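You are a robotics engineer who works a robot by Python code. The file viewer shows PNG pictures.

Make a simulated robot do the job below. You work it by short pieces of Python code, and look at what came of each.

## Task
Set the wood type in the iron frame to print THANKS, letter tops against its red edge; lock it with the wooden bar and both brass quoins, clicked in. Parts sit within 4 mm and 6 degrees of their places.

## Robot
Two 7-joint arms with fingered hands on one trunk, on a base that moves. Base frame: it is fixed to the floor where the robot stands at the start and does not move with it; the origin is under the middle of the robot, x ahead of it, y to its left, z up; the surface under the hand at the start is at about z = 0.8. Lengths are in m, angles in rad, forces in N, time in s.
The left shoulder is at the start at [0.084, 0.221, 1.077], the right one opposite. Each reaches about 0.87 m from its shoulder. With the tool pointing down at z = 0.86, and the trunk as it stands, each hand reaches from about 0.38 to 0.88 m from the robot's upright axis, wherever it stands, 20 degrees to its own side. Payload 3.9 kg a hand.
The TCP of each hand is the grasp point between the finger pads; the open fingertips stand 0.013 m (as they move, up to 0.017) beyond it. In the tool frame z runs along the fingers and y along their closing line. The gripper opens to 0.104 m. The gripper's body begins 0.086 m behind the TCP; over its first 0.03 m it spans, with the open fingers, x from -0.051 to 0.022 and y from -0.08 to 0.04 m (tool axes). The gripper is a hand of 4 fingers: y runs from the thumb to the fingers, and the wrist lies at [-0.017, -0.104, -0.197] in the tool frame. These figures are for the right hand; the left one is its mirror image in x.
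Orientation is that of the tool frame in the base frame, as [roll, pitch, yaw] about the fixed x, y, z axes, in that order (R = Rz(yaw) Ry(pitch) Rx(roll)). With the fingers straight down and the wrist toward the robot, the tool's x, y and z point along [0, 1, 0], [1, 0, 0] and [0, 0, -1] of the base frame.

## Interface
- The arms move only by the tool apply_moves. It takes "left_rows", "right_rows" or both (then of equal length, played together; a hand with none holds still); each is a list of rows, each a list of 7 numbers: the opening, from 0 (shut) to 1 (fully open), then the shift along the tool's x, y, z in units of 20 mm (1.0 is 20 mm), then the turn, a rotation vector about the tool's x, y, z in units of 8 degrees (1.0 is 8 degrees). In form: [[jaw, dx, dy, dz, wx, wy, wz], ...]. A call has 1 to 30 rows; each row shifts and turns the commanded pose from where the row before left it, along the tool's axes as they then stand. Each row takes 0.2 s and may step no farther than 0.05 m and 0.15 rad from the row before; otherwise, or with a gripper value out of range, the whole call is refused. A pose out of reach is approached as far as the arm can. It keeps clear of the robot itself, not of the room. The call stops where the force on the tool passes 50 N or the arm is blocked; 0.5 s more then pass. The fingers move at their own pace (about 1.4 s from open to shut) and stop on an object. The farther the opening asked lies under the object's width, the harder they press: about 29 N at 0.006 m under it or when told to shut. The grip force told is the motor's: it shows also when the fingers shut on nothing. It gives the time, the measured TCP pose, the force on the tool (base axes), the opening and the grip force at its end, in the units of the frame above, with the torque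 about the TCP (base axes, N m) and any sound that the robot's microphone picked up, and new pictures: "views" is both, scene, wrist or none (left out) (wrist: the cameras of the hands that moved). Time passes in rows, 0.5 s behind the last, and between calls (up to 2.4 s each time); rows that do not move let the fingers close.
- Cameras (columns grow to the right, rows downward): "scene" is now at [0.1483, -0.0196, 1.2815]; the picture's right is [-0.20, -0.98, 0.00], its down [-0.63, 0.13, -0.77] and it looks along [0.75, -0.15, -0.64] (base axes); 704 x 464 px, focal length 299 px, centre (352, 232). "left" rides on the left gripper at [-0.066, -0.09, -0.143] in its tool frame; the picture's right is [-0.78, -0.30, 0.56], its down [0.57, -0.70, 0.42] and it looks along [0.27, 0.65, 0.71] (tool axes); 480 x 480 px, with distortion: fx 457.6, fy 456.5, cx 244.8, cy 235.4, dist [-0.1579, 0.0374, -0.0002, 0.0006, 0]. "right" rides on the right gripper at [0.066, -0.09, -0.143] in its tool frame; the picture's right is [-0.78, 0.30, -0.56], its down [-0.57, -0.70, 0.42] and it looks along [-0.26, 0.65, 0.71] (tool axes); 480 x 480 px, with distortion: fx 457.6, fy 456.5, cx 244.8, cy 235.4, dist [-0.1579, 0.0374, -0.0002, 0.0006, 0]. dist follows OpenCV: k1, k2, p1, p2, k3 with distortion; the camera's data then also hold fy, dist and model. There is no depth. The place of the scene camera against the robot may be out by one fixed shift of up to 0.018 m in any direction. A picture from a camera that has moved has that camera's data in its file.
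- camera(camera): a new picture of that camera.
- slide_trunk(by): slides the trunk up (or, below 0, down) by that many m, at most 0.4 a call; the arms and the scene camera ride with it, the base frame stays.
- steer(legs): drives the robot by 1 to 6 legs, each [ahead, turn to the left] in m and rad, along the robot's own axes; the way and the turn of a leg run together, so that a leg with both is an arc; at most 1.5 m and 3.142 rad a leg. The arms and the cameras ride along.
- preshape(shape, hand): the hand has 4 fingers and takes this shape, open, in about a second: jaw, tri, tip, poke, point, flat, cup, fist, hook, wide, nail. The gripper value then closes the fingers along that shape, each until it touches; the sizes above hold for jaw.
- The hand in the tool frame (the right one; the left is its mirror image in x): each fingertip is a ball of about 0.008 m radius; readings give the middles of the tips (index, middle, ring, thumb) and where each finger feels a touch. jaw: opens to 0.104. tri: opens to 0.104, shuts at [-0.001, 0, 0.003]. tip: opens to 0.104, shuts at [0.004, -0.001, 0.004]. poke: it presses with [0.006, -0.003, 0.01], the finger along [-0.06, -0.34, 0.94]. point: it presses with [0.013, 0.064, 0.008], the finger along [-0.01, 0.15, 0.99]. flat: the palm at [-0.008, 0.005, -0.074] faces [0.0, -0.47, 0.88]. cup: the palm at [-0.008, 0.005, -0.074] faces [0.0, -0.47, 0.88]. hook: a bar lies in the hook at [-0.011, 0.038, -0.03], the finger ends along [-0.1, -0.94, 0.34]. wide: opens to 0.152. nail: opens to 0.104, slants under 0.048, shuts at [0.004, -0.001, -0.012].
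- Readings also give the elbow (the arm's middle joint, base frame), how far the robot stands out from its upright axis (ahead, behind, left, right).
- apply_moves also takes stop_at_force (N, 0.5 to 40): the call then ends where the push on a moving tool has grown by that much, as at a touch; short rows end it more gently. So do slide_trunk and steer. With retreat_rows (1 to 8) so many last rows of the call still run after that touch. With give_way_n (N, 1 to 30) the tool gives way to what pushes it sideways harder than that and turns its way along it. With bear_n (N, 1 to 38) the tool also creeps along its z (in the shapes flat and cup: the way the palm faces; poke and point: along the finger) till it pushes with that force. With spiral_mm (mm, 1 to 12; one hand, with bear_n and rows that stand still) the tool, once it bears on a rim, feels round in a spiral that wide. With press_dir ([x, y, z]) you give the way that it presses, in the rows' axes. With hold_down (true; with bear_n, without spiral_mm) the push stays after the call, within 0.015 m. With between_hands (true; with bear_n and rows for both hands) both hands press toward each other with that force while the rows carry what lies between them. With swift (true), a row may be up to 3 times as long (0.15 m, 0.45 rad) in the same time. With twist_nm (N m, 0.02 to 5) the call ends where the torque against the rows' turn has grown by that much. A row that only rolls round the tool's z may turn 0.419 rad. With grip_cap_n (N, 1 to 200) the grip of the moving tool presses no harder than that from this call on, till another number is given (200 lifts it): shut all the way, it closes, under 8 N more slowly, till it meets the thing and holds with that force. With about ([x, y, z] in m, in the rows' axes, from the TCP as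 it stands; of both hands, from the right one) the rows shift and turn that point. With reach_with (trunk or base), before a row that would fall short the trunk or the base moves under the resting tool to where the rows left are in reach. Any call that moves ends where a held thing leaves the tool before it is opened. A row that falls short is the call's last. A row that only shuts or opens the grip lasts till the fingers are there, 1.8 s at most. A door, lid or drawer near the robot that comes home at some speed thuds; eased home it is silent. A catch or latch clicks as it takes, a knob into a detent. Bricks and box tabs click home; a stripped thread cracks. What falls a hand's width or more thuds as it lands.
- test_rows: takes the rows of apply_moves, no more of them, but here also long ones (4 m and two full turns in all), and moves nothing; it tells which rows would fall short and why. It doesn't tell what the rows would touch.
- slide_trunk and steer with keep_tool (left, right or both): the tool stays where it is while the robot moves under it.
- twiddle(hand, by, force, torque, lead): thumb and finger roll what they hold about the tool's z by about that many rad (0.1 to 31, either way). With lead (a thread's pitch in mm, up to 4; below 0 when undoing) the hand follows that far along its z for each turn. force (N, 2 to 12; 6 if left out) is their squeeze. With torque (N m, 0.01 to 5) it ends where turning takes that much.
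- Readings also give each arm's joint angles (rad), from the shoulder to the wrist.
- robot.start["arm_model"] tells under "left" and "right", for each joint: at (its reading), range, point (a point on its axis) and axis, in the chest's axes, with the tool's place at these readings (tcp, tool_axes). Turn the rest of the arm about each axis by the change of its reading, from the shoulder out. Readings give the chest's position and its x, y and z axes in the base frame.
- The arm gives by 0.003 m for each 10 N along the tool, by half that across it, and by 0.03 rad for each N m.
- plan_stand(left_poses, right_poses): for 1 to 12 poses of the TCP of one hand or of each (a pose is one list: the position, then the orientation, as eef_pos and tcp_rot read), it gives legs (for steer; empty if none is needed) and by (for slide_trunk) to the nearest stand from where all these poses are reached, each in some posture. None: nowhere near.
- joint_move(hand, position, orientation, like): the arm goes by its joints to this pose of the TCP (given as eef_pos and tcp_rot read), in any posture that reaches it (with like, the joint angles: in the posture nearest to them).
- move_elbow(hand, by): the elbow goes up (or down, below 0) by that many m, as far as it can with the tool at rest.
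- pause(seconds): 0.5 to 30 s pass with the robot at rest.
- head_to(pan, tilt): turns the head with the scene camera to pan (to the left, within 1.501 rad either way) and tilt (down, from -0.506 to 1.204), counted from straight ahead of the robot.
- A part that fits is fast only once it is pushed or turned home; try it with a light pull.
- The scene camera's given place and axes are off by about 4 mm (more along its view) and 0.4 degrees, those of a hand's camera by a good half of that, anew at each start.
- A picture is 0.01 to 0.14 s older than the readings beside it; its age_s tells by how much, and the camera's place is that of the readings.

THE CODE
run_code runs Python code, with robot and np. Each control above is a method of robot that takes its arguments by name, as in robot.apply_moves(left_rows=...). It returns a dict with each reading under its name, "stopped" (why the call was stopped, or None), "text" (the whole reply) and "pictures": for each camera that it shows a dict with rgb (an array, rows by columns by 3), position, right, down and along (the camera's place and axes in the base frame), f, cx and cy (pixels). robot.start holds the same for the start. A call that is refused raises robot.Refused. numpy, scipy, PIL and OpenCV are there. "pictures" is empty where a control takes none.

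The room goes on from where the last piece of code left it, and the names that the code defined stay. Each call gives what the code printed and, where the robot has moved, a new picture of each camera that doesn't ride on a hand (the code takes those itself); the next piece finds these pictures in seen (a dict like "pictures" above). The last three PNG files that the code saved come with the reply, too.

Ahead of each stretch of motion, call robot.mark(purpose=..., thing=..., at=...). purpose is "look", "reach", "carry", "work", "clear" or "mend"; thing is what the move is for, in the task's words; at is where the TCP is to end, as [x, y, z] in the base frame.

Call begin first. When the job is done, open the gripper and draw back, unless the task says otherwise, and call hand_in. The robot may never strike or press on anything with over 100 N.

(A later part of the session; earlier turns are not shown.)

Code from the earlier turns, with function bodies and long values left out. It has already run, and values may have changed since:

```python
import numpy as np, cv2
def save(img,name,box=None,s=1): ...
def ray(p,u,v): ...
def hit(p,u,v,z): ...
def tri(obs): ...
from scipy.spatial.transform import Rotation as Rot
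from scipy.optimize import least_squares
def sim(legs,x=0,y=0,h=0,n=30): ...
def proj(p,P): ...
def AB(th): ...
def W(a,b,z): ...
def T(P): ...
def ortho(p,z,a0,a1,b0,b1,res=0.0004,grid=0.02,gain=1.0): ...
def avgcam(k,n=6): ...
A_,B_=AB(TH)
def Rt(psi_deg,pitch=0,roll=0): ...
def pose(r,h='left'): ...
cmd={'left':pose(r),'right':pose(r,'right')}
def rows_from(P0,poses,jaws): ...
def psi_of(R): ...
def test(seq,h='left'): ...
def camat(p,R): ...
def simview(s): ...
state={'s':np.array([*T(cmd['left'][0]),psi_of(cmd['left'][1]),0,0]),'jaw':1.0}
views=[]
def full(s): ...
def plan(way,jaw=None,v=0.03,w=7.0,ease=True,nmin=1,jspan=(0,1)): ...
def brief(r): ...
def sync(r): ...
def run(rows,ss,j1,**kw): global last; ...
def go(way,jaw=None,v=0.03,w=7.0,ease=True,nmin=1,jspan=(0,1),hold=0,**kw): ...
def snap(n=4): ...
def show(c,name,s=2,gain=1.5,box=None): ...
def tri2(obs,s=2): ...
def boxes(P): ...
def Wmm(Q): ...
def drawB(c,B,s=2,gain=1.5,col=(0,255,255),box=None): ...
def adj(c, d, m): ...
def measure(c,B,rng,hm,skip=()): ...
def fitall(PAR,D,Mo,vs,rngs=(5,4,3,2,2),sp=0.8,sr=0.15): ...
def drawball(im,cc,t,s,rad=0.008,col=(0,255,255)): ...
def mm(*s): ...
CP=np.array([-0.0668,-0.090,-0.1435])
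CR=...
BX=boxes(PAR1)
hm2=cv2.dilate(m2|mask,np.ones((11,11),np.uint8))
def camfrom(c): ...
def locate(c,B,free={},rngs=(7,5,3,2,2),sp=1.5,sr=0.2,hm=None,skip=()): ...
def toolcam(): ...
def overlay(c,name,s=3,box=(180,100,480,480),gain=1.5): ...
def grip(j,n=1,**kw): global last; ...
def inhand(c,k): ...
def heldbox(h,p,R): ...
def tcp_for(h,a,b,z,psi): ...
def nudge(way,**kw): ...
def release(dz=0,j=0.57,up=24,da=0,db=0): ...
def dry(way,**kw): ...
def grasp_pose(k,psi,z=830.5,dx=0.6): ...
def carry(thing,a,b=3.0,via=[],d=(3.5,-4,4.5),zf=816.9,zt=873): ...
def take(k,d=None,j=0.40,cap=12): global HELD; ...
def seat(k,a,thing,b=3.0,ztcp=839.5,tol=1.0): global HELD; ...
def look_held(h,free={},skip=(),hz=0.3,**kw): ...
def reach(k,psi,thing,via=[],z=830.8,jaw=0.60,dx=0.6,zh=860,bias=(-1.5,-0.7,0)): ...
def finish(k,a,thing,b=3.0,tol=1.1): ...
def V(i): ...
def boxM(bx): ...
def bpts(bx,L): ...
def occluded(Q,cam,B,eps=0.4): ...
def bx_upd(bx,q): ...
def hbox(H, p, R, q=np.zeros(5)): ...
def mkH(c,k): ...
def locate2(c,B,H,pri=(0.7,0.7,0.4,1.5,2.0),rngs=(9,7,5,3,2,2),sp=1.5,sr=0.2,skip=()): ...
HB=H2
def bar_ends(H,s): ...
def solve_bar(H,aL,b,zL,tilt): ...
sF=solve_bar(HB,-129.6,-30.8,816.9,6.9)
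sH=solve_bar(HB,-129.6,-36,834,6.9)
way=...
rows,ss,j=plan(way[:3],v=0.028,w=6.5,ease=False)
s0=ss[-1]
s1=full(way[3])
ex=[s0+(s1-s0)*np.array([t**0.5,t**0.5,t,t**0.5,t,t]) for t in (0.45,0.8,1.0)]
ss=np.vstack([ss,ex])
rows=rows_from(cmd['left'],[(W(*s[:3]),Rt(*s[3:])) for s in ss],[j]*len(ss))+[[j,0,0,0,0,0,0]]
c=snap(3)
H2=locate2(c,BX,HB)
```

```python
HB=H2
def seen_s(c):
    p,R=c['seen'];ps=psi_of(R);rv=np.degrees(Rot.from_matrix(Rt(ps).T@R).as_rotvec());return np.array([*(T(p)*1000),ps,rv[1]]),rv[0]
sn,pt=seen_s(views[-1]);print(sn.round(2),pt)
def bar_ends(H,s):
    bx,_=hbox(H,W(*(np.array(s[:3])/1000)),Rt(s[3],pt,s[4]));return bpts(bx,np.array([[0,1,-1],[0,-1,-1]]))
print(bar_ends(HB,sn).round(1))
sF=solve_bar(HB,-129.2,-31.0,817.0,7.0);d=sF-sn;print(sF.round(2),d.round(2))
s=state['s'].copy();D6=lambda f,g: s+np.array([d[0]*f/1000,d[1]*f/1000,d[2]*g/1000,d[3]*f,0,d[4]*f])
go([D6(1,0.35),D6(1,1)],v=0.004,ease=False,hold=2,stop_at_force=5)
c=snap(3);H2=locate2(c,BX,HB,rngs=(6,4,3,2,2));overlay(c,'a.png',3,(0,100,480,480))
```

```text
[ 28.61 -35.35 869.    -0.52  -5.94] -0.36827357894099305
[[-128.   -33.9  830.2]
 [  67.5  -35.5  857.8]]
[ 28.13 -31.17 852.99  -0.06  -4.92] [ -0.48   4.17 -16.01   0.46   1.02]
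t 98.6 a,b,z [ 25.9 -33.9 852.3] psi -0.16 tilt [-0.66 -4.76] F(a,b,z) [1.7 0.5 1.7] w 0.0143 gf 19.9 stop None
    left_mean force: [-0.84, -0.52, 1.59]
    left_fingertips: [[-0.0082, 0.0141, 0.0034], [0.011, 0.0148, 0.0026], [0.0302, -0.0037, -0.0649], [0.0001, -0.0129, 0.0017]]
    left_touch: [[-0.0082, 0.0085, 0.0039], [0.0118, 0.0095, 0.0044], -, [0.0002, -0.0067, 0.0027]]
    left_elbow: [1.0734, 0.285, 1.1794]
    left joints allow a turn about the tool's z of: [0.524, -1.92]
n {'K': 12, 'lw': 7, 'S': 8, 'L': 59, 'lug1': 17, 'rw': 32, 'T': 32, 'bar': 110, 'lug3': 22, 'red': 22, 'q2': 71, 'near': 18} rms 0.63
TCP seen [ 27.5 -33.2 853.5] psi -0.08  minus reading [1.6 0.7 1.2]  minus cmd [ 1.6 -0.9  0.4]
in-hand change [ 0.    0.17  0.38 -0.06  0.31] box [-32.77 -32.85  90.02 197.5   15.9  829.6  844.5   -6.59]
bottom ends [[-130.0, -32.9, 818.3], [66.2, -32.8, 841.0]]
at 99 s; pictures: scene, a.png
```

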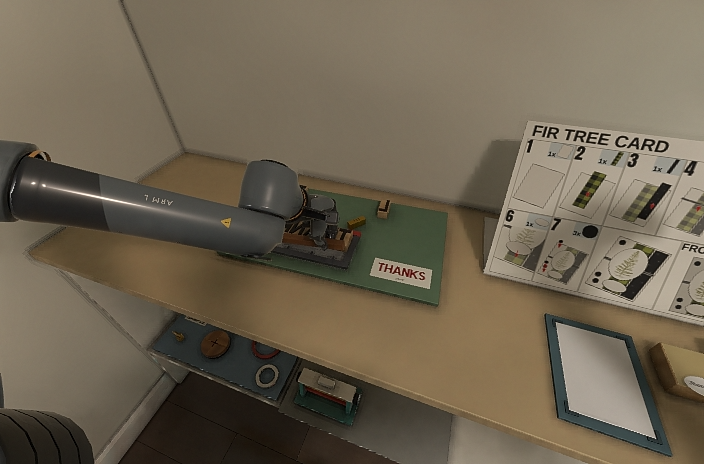

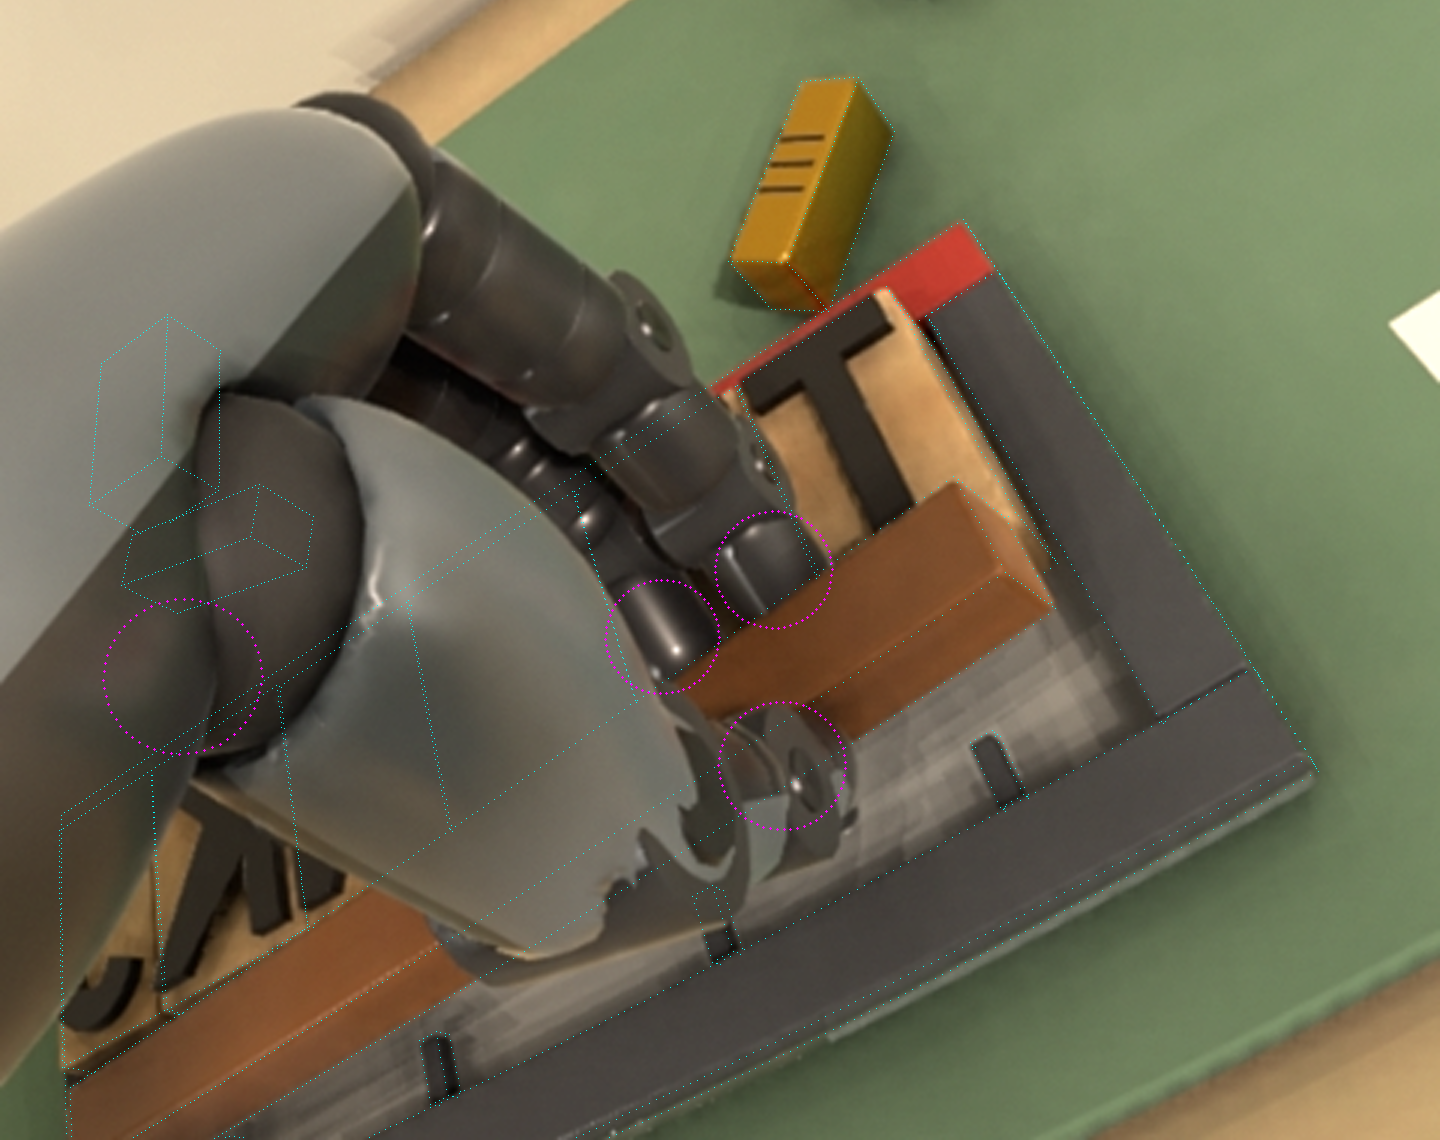

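```python
HB=H2
nudge([(0.4,2.0,0.2)],v=0.0011,ease=False,hold=2,stop_at_force=5)
c=snap(3);H2=locate2(c,BX,HB,rngs=(4,3,2,2));overlay(c,'a.png',3,(0,100,480,480))
```

```text
t 99.6 a,b,z [ 26.3 -29.7 853.2] psi -0.05 tilt [-0.6  -4.81] F(a,b,z) [-0.5 -0.6  0.7] w 0.0141 gf 20.0 stop None
    left_mean force: [-0.57, 0.99, 0.74]
    left_fingertips: [[-0.0074, 0.0136, 0.0035], [0.0111, 0.0128, 0.0025], [0.0302, -0.0037, -0.0649], [0.0001, -0.0129, 0.0017]]
    left_touch: [[-0.0083, 0.0083, 0.0038], [0.0123, 0.0091, 0.004], -, [-0.0003, -0.0083, 0.0018]]
    left_elbow: [1.0737, 0.2843, 1.1769]
    left joints allow a turn about the tool's z of: [0.524, -1.92]
n {'K': 8, 'lw': 7, 'S': 8, 'L': 59, 'lug1': 18, 'rw': 26, 'T': 31, 'bar': 100, 'lug3': 22, 'red': 22, 'q2': 69, 'near': 17} rms 0.63
TCP seen [ 27.6 -30.6 853.9] psi 0.04  minus reading [ 1.3 -0.9  0.7]  minus cmd [ 1.3 -0.3  0.6]
in-hand change [ 0.11  0.07  0.3  -0.53  0.44] box [-32.8  -30.86  90.69 197.5   15.9  830.01 844.91  -6.26]
bottom ends [[-130.1, -32.0, 819.3], [66.2, -29.7, 840.8]]
at 100 s; pictures: scene, a.png
```

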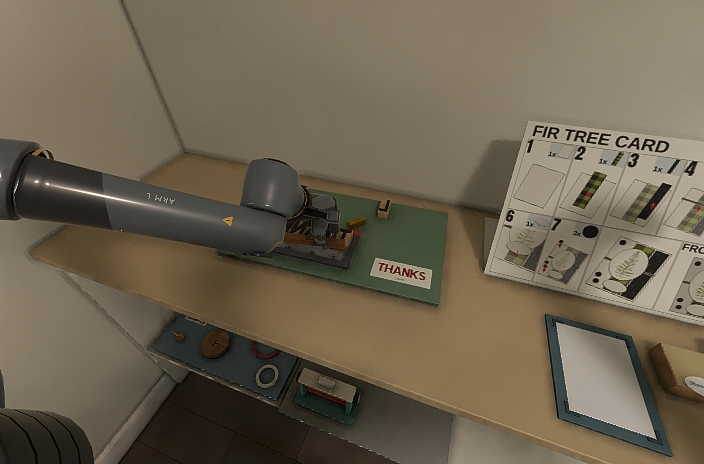

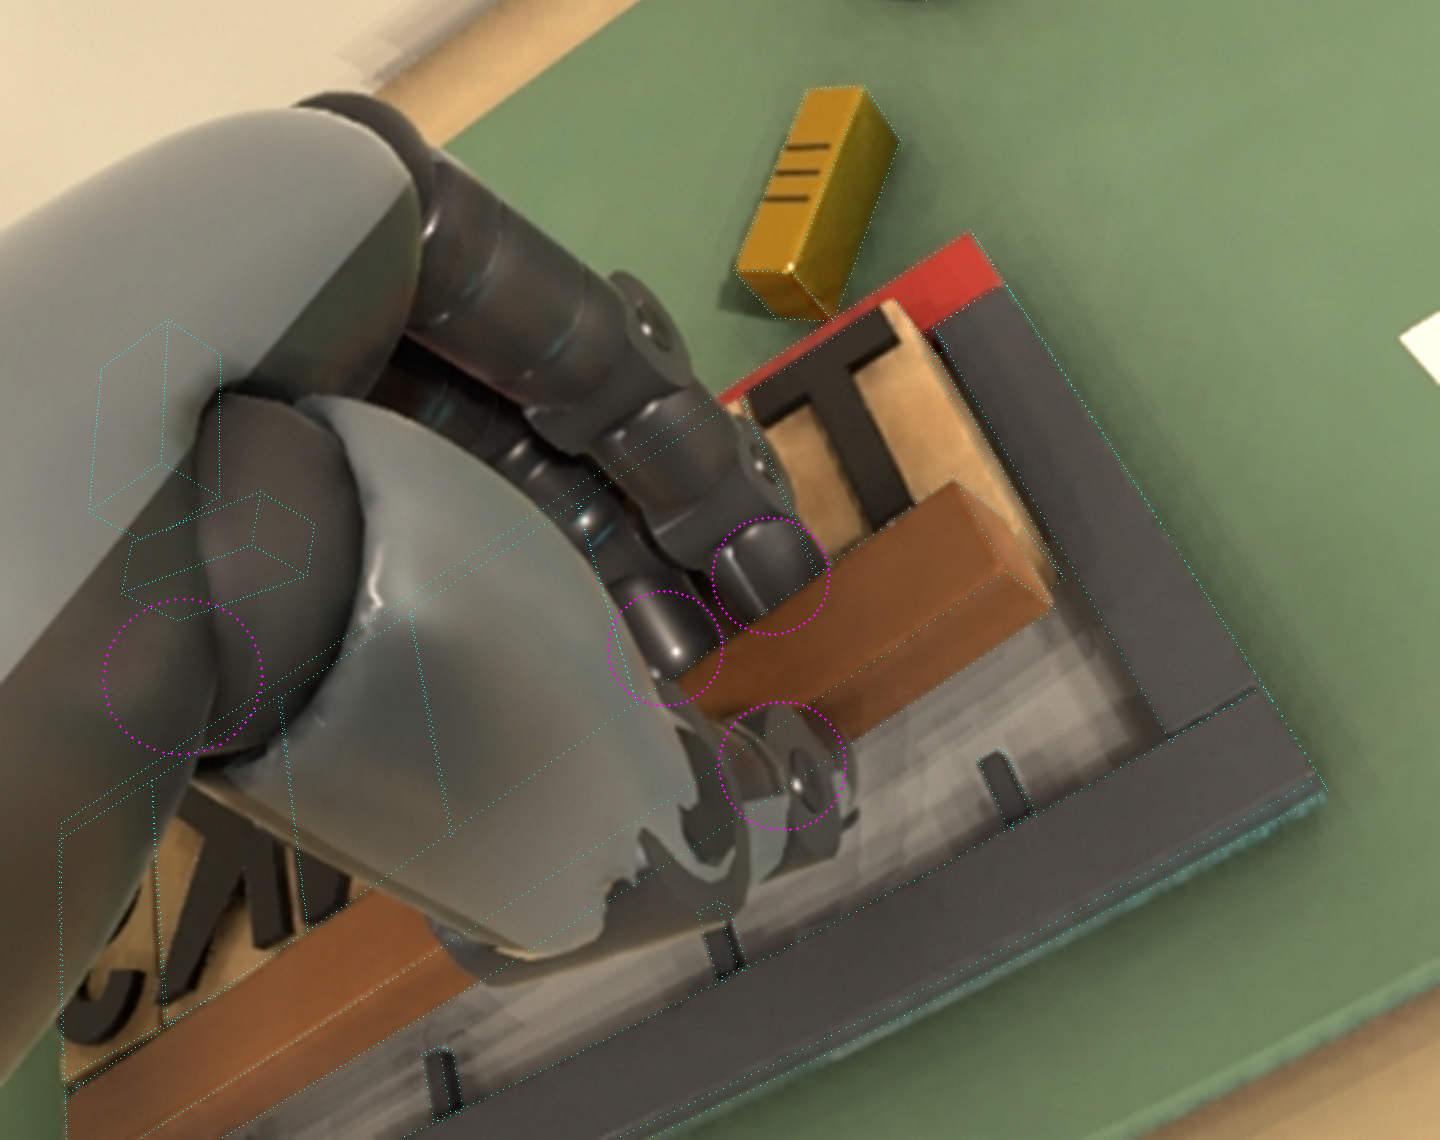

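```python
s=state['s'].copy();robot.mark(purpose="clear",thing='wooden bar',at=W(s[0],s[1],s[2]+0.018).tolist())
ss=[s+np.r_[np.array(d)/1000,0,0,r] for d,r in [((0,-0.6,0),0),((0,-0.6,0),0),((0,-0.6,0),0),((0,-0.6,8),1.5),((0,-0.6,18),-s[5])]]
run(rows_from(cmd['left'],[(W(*x[:3]),Rt(*x[3:])) for x in ss],[0.05,0.24,0.24,0.24,0.24]),ss,0.24)
BX['bar']=(-31.2,-30.8,90,197.5,15.9,816.9,831.8)
c=snap(3);locate(c,BX,free={'bar':(2,2,1,1)},rngs=(6,4,3,2,2));overlay(c,'a.png',3,(0,100,480,480))
```

```text
t 101.7 a,b,z [ 27.9 -30.9 870.1] psi 0.01 tilt [-0.21 -0.17] F(a,b,z) [-0.  -0.2  0.8] w 0.026 gf 0.2 stop None
    left_fingertips: [[-0.0081, 0.0201, 0.0029], [0.0108, 0.0204, 0.0045], [0.0303, -0.0059, -0.0581], [-0.0002, -0.0203, 0.0017]]
    left_elbow: [1.0727, 0.2787, 1.188]
    left joints allow a turn about the tool's z of: [0.698, -1.92]
n {'K': 20, 'H': 23, 'lw': 14, 'S': 24, 'L': 56, 'rw': 42, 'T': 61, 'bar': 92, 'lug3': 20, 'A': 1, 'red': 33, 'q2': 77, 'near': 25} rms 0.66
TCP seen [ 28.2 -30.6 871.1] psi -0.16  minus reading [0.3 0.3 1. ]  minus cmd [ 1.9  0.2 -0.2]
bar [-30.8 -31.1  90.9 197.5  15.9 815.3 830.2]
at 102 s; pictures: scene, a.png
```

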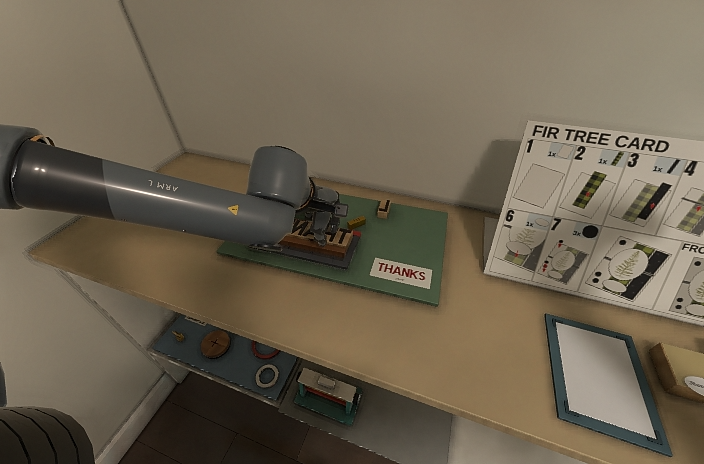

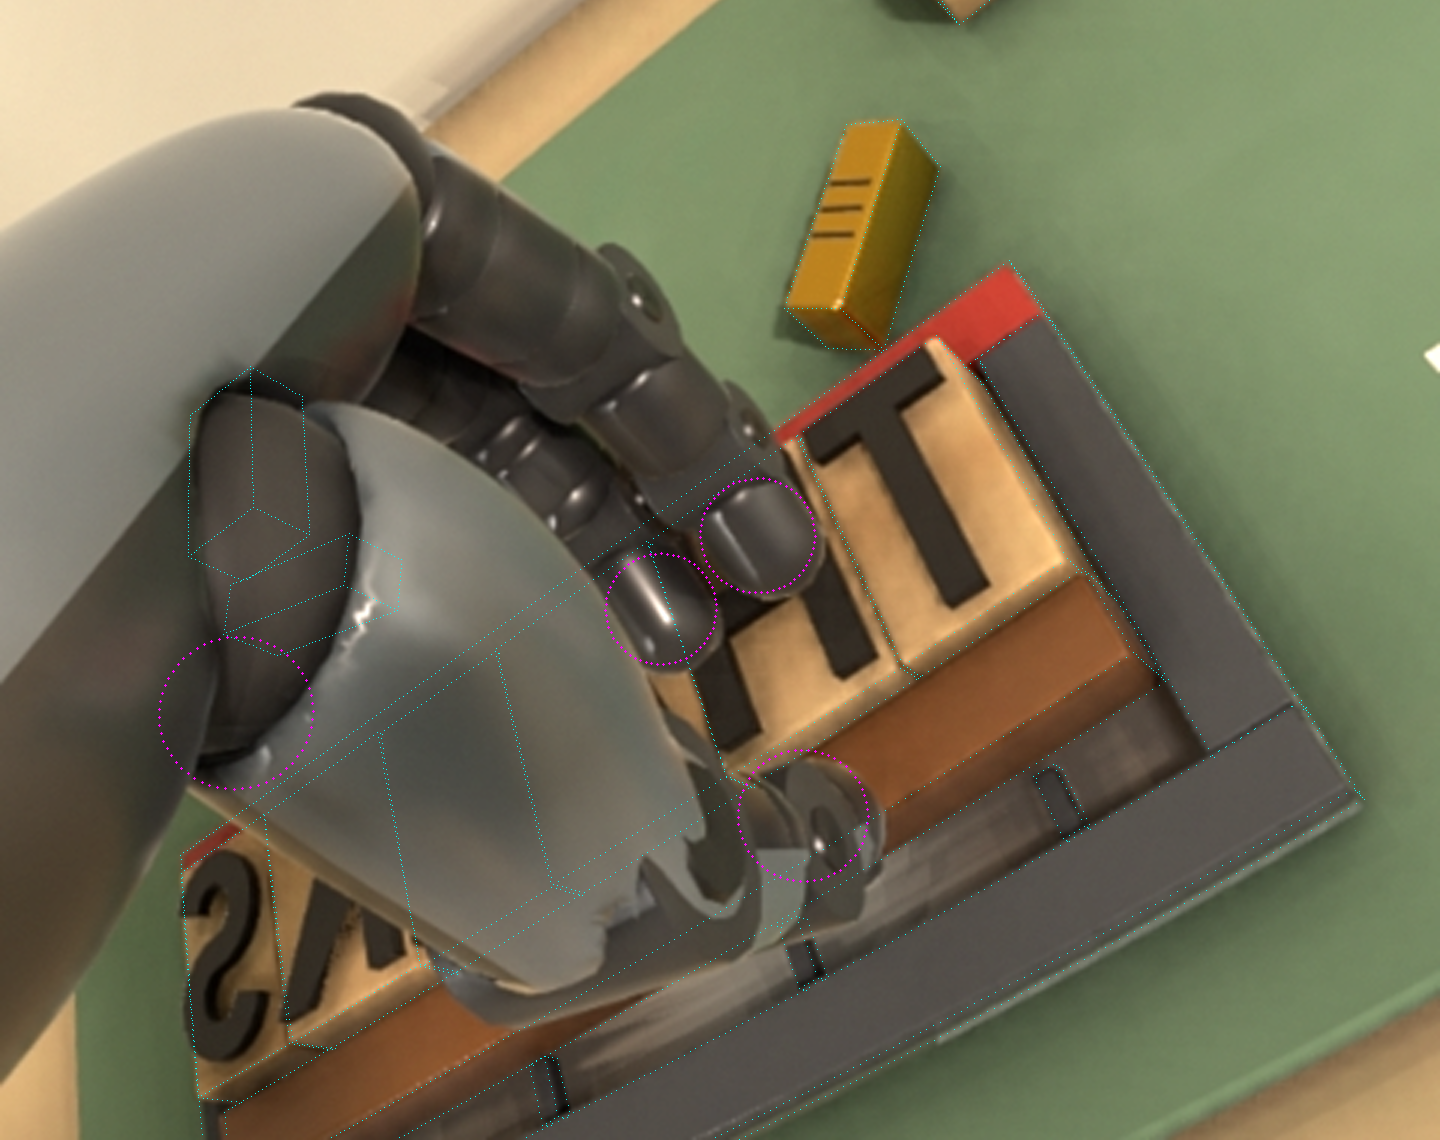

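```python
BX['bar']=(-30.8,-31.5,90.9,197.5,15.9,816.9,831.8)
robot.mark(purpose="reach",thing="first brass quoin",at=W(0.066,0.075,0.8315).tolist())
last=robot.preshape(shape='tip',hand='left');state['jaw']=1.0;brief(last)
```

```text
t 102.6 a,b,z [ 27.5 -31.  870. ] psi 0.01 tilt [-0.21 -0.17] F(a,b,z) [ 0.7 -0.1 -0.6] w 0.0987 gf 0.0 stop None
    left_fingertips: [[-0.0117, 0.0575, 0.0034], [0.012, -0.0036, -0.0433], [0.0301, -0.0074, -0.0539], [0.0005, -0.0601, 0.0011]]
    left_elbow: [1.0727, 0.2787, 1.188]
at 103 s; pictures: scene
```

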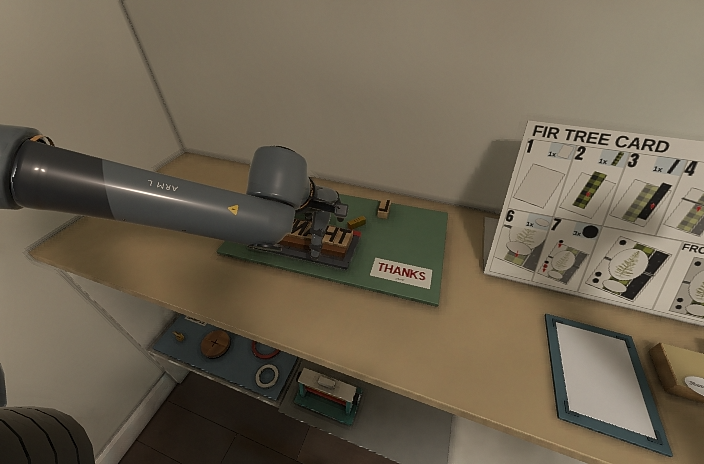

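```python
def pinch_pose(cx,cy,yaw,tips,z):
    i,t=np.array(tips[0])*1000,np.array(tips[3])*1000;d=i-t;sk=np.degrees(np.arctan2(d[0],d[1]));psi=yaw-sk;m=(i+t)/2;m[2]=0
    q=T(Wmm(np.array([cx,cy,z]))-Rt(psi)@m/1000)*1000;return (*q,psi)
def tipsT(c):
    p,R=c['seen'];return [(T(p+R@np.array(c['tips'][i]))*1000).round(1) for i in (0,3)]
bx=BX['q2'];u=np.array([-np.sin(np.radians(bx[2])),np.cos(np.radians(bx[2]))]);nl=np.array([-u[1],u[0]])
cen=np.array(bx[:2])+3.5*u+1.0*nl
g=pinch_pose(*cen,bx[2],[[-0.0093,0.034,0.004],0,0,[0,-0.034,0.003]],850);print(np.round(g,1))
go([mm(55,55,870,-26),mm(g[0]-1.3,g[1],850,g[3])],jaw=0.50,v=0.025,jspan=(0,0.7),hold=2)
c=snap(3);locate(c,BX,free={'q2':(0.5,0.5,0.7,0.1)},rngs=(6,4,3,2,2));overlay(c,'a.png',4,(130,130,480,480));print(tipsT(c))
```

```text
[ 60.6  79.2 850.  -34.7]
t 104.6 a,b,z [ 59.2  78.3 850.4] psi -34.88 tilt [-0.49  0.29] F(a,b,z) [-0.4  0.2  0.8] w 0.0515 gf 0.0 stop None
    left_mean force: [0.13, -0.4, 0.29]
    left_fingertips: [[-0.0102, 0.0318, 0.0038], [0.0109, -0.0033, -0.0461], [0.0301, -0.0074, -0.0539], [0.0001, -0.0354, 0.0031]]
    left_elbow: [1.078, 0.182, 1.1829]
    left joints allow a turn about the tool's z of: [0.0, 0.0]
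n {'H': 3, 'L': 22, 'rw': 10, 'T': 10, 'red': 24, 'q2': 59} rms 0.56
TCP seen [ 60.1  78.9 851.1] psi -34.98  minus reading [0.9 0.6 0.7]  minus cmd [ 0.8 -0.3  1.1]
q2 [ 62.4  73.3 -42.8  43.   13.3 811.3 828.2]
[array([ 86.6,  99.1, 847.5]), array([ 39.7,  49.9, 847.6])]
at 105 s; pictures: scene, a.png
```

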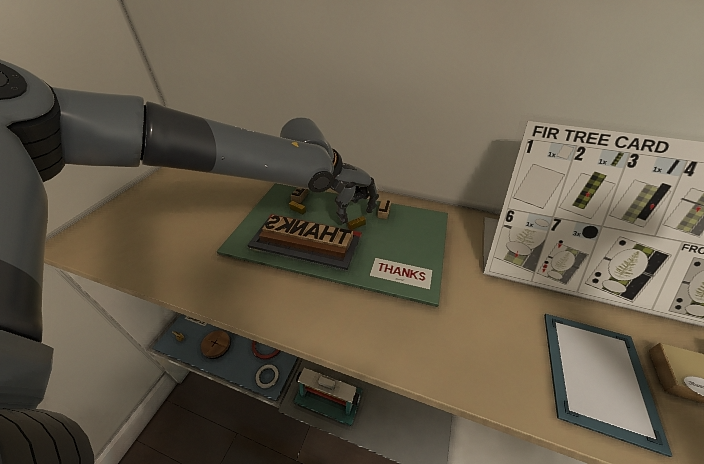

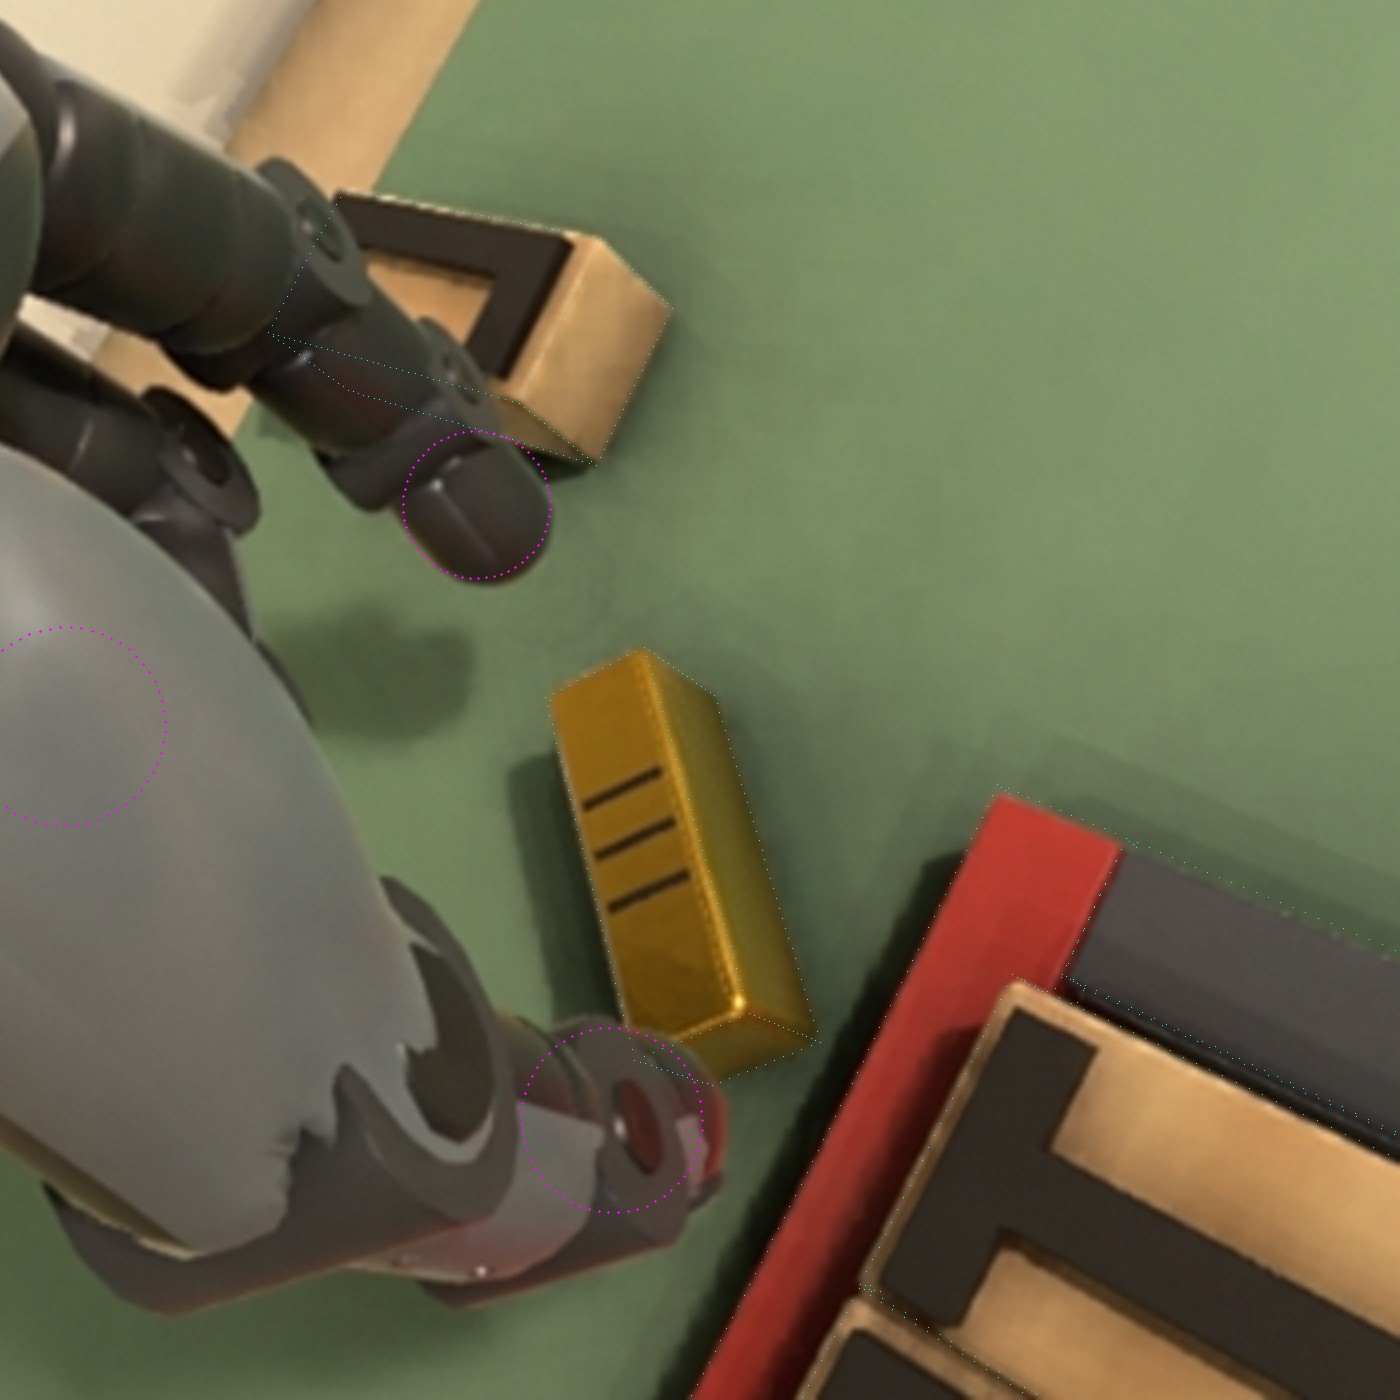

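```python
BX['q2']=views[-1]['BB']['q2']
nudge([(1.4,1.8,-9),(1.4,1.8,-20.5)],v=0.007,hold=2,stop_at_force=4)
c=snap(3);locate(c,BX,free={'q2':(1,1,1.5,0.1)},rngs=(6,4,3,2,2));overlay(c,'a.png',4,(130,130,480,480));print(tipsT(c));print(last['left_joint angles'])
```

```text
t 106.3 a,b,z [ 60.   81.2 830.1] psi -34.77 tilt [-0.49  0.29] F(a,b,z) [-0.4 -0.7  0.4] w 0.052 gf 0.0 stop None
    left_mean force: [0.06, 0.01, 0.06]
    left_fingertips: [[-0.0095, 0.0329, 0.004], [0.0104, -0.003, -0.0447], [0.0301, -0.0074, -0.0539], [0.0001, -0.0354, 0.0031]]
    left_elbow: [1.0762, 0.1679, 1.1735]
    left joints allow a turn about the tool's z of: [0.0, 0.0]
n {'L': 18, 'rw': 10, 'T': 20, 'red': 19, 'q2': 60} rms 0.64
TCP seen [ 62.1  81.6 829.9] psi -34.93  minus reading [ 2.1  0.3 -0.2]  minus cmd [1.5 0.6 0.4]
q2 [ 63.5  74.5 -42.4  43.   13.3 811.3 828.2]
[array([ 88.8, 103.1, 826.1]), array([ 41.8,  52.6, 826.5])]
[1.751, 1.124, -1.991, 1.74, 1.592, -0.412, 0.387]
at 106 s; pictures: scene, a.png
```

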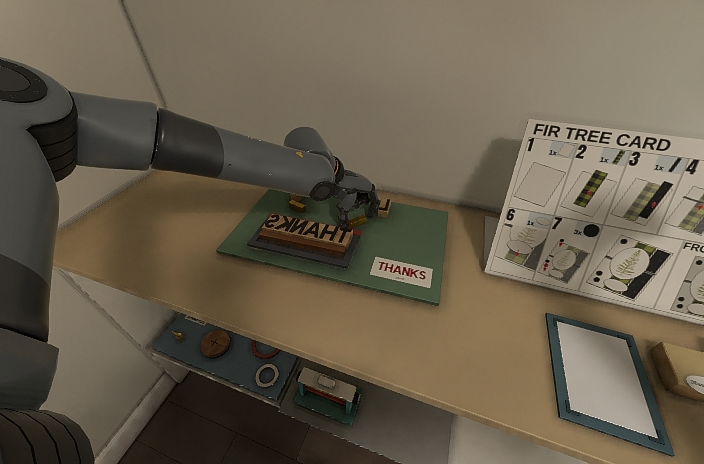

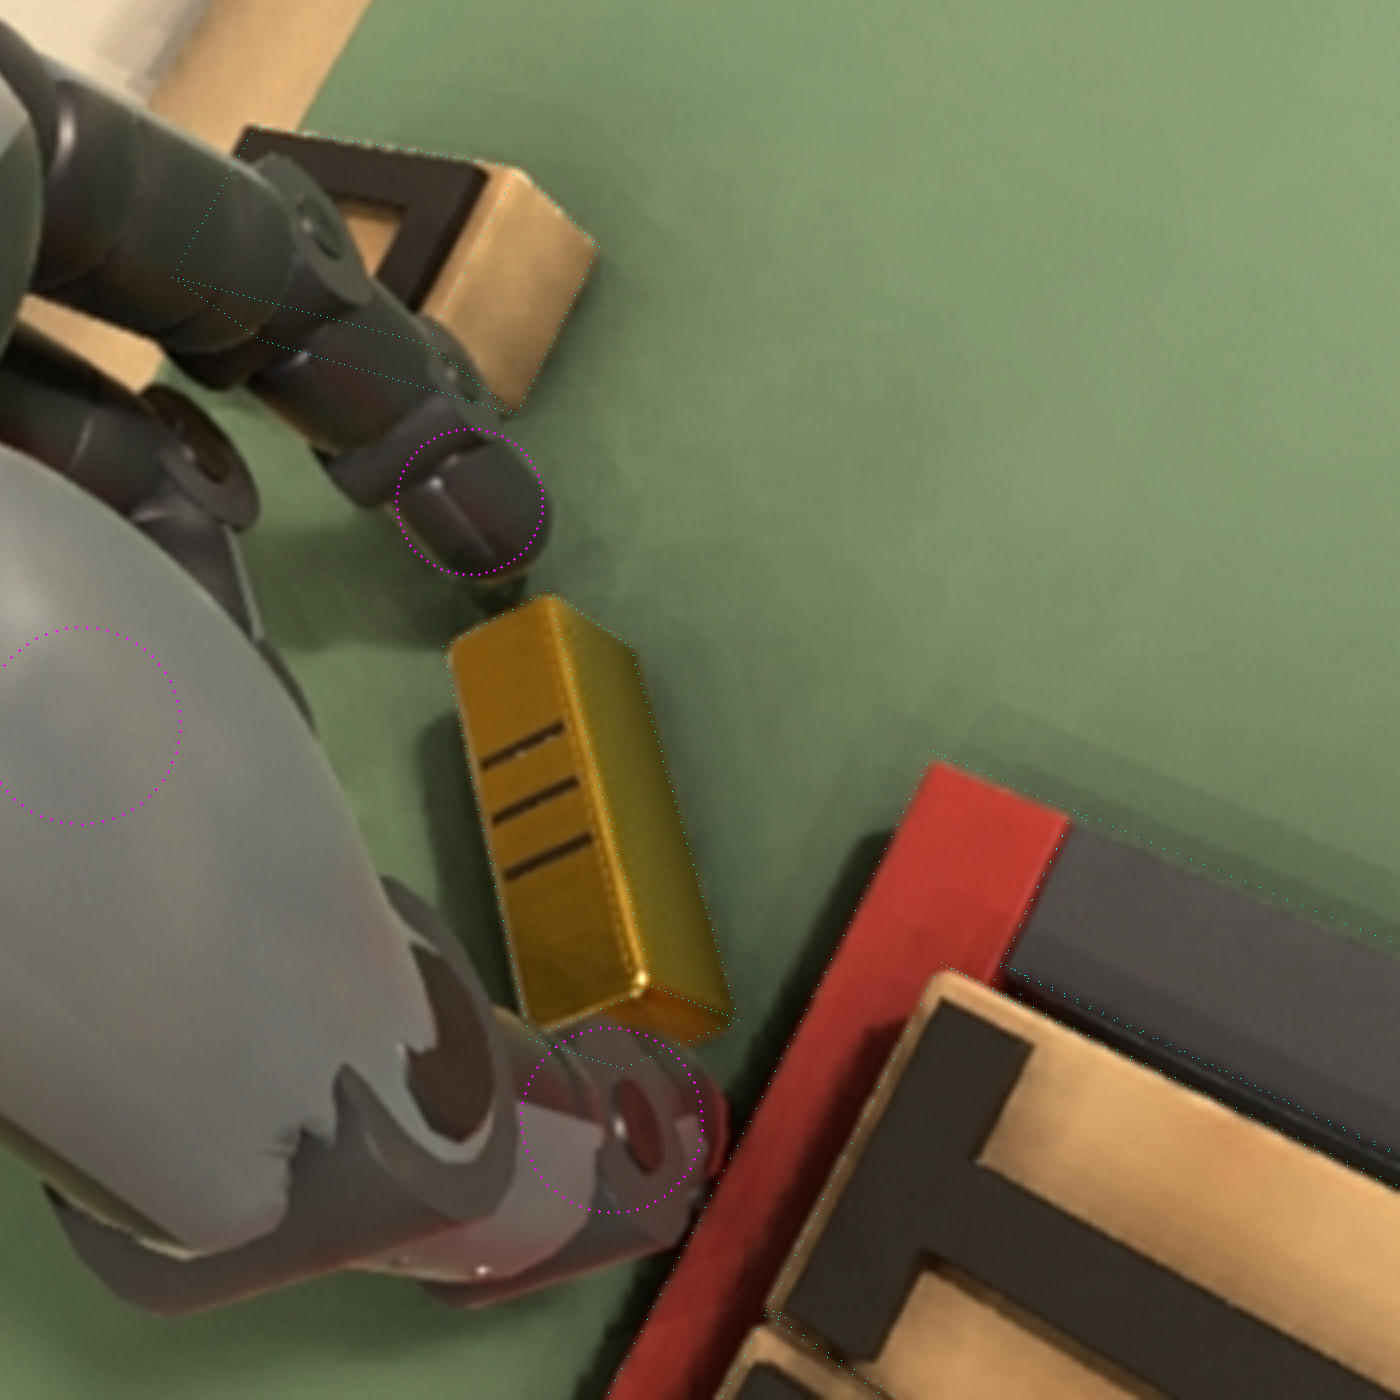

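```python
BX['q2']=views[-1]['BB']['q2']
grip(0.32,grip_cap_n=18)
bx=BX['q2'];BX['q2']=(bx[0]+1.7,bx[1]+1.9,*bx[2:])
c=snap(3);locate(c,BX,free={'q2':(2,2,3,0.2)},rngs=(8,6,4,3,2,2));overlay(c,'a.png',4,(130,130,480,480));print(tipsT(c));HQ=mkH(c,'q2');print(HQ);BX['q2']=c['BB']['q2']
```

```text
t 107.6 a,b,z [ 60.1  81.4 829.8] psi -34.77 tilt [-0.49  0.29] F(a,b,z) [0.2 1.  0.4] w 0.038 gf 17.8 stop None
    left_mean force: [-0.13, -0.22, -0.04]
    left_fingertips: [[-0.0093, 0.0242, 0.0042], [0.0115, -0.0027, -0.0502], [0.0296, -0.0075, -0.0586], [0.0037, -0.0289, 0.0022]]
    left_touch: [[-0.0082, 0.0196, 0.0042], -, -, [0.0009, -0.0224, 0.0023]]
    left_elbow: [1.0793, 0.1712, 1.1731]
    left joints allow a turn about the tool's z of: [0.0, 0.0]
n {'L': 18, 'rw': 10, 'T': 20, 'red': 20, 'q2': 53} rms 0.66
TCP seen [ 62.1  81.7 829.8] psi -34.90  minus reading [ 2.   0.3 -0. ]  minus cmd [1.5 0.7 0.3]
q2 [ 64.3  78.4 -47.3  43.   13.3 811.3 828.2]
[array([ 83.6,  96.2, 825.7]), array([ 42.6,  60.1, 827.4])]
{'k': 'q2', 'c': array([-3.75230261, -1.49254856,  9.98094589]), 'M': array([[-0.97664879, -0.21472691,  0.00703483],
       [-0.21467286,  0.97665557,  0.00771111],
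       [-0.00852639,  0.00602086, -0.99994552]]), 'dims': (np.float64(43.01851200125458), np.float64(13.316629443489234), np.float64(16.968910319488373))}
at 108 s; pictures: scene, a.png
```

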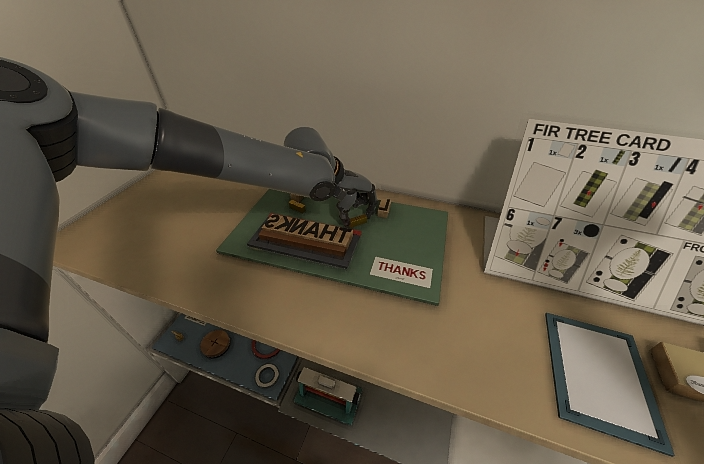

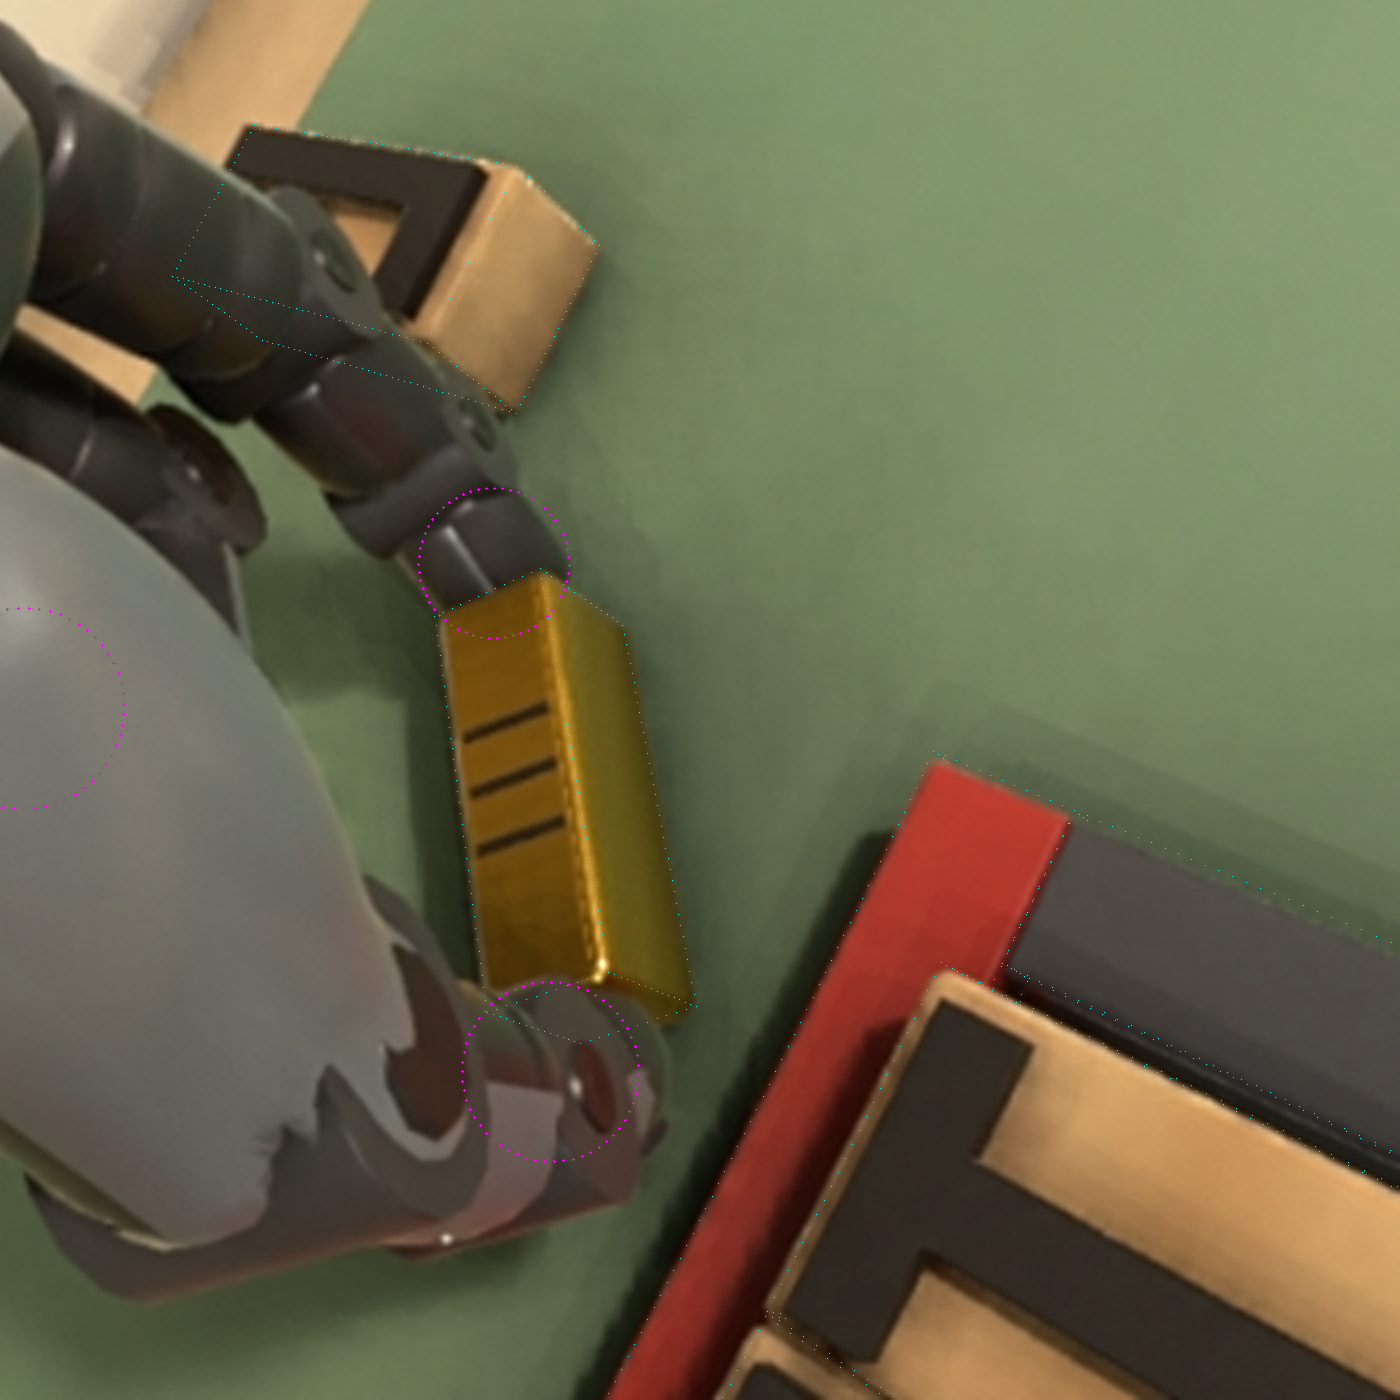

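```python
def q_state(H,s,pt=0):
    return hbox(H,W(*(np.array(s[:3])/1000)),Rt(s[3],pt,s[4] if len(s)>4 else 0))[0]
def solve_q(H,a,b,zb,x0):
    def f(s):
        bx=q_state(H,s);return [bx[0]-a,bx[1]-b,bx[5]-zb,(bx[2]+90+90)%180-90]
    return least_squares(f,x0).x
sH=solve_q(HQ,-83.5,-51.5,829,[-82,-47,848,-78]);sF=solve_q(HQ,-82.75,-46.9,816.9,[-82,-47,848,-78]);print(sH.round(1),sF.round(1))
robot.mark(purpose="carry",thing="first brass quoin",at=Wmm(sF[:3]).tolist())
way=[mm(60.6,81,853,-35),mm(42,64,874,-40),mm(-66,-38,874,-73),mm(sH[0],sH[1],863,sH[3]),mm(*sH)]
rows,ss,j=plan(way,v=0.03,w=7);t=robot.test_rows(left_rows=rows)['text'].split('\n')[0];print(len(rows),t)
if t.startswith('every row'):
    run(rows+[[j,0,0,0,0,0,0]],ss,j)
    c=snap(3);H2=locate2(c,BX,HQ,pri=(1,1,0.5,2,0.01));overlay(c,'a.png',4,(130,60,480,480))
```

```text
[-82.8 -47.5 847.5 -77.6] [-82.1 -42.9 835.4 -77.6]
10 every row is in reach
t 110.3 a,b,z [-81.4 -48.7 848.9] psi -77.74 tilt [-0.44  0.52] F(a,b,z) [ 0.7  0.4 -0.1] w 0.0361 gf 14.1 stop None
    left_fingertips: [[-0.0088, 0.0251, 0.0039], [0.0111, -0.0018, -0.0577], [0.0301, -0.0041, -0.065], [-0.0004, -0.0284, 0.0027]]
    left_touch: [[-0.0082, 0.0188, 0.0042], -, -, [-0.001, -0.0233, 0.0032]]
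    left_elbow: [1.0731, 0.3015, 1.1564]
    left joints allow a turn about the tool's z of: [2.443, -0.698]
n {'lug2': 5, 'S': 1, 'rw': 29, 'T': 18, 'E': 9, 'bar': 48, 'lug3': 18, 'q1': 56, 'red': 7, 'q2': 52, 'near': 72} rms 0.71
TCP seen [-80.3 -47.3 848.6] psi -78.23  minus reading [ 1.1  1.4 -0.3]  minus cmd [2.5 0.2 1.1]
in-hand change [-1.66 -1.46 -0.34 -2.34 -0.  ] box [-81.91 -53.24 -88.29  43.02  13.32 830.44 847.41  -0.  ]
bottom ends [[-60.4, -52.6, 830.4], [-103.4, -53.9, 830.4]]
at 110 s; pictures: scene, a.png
```

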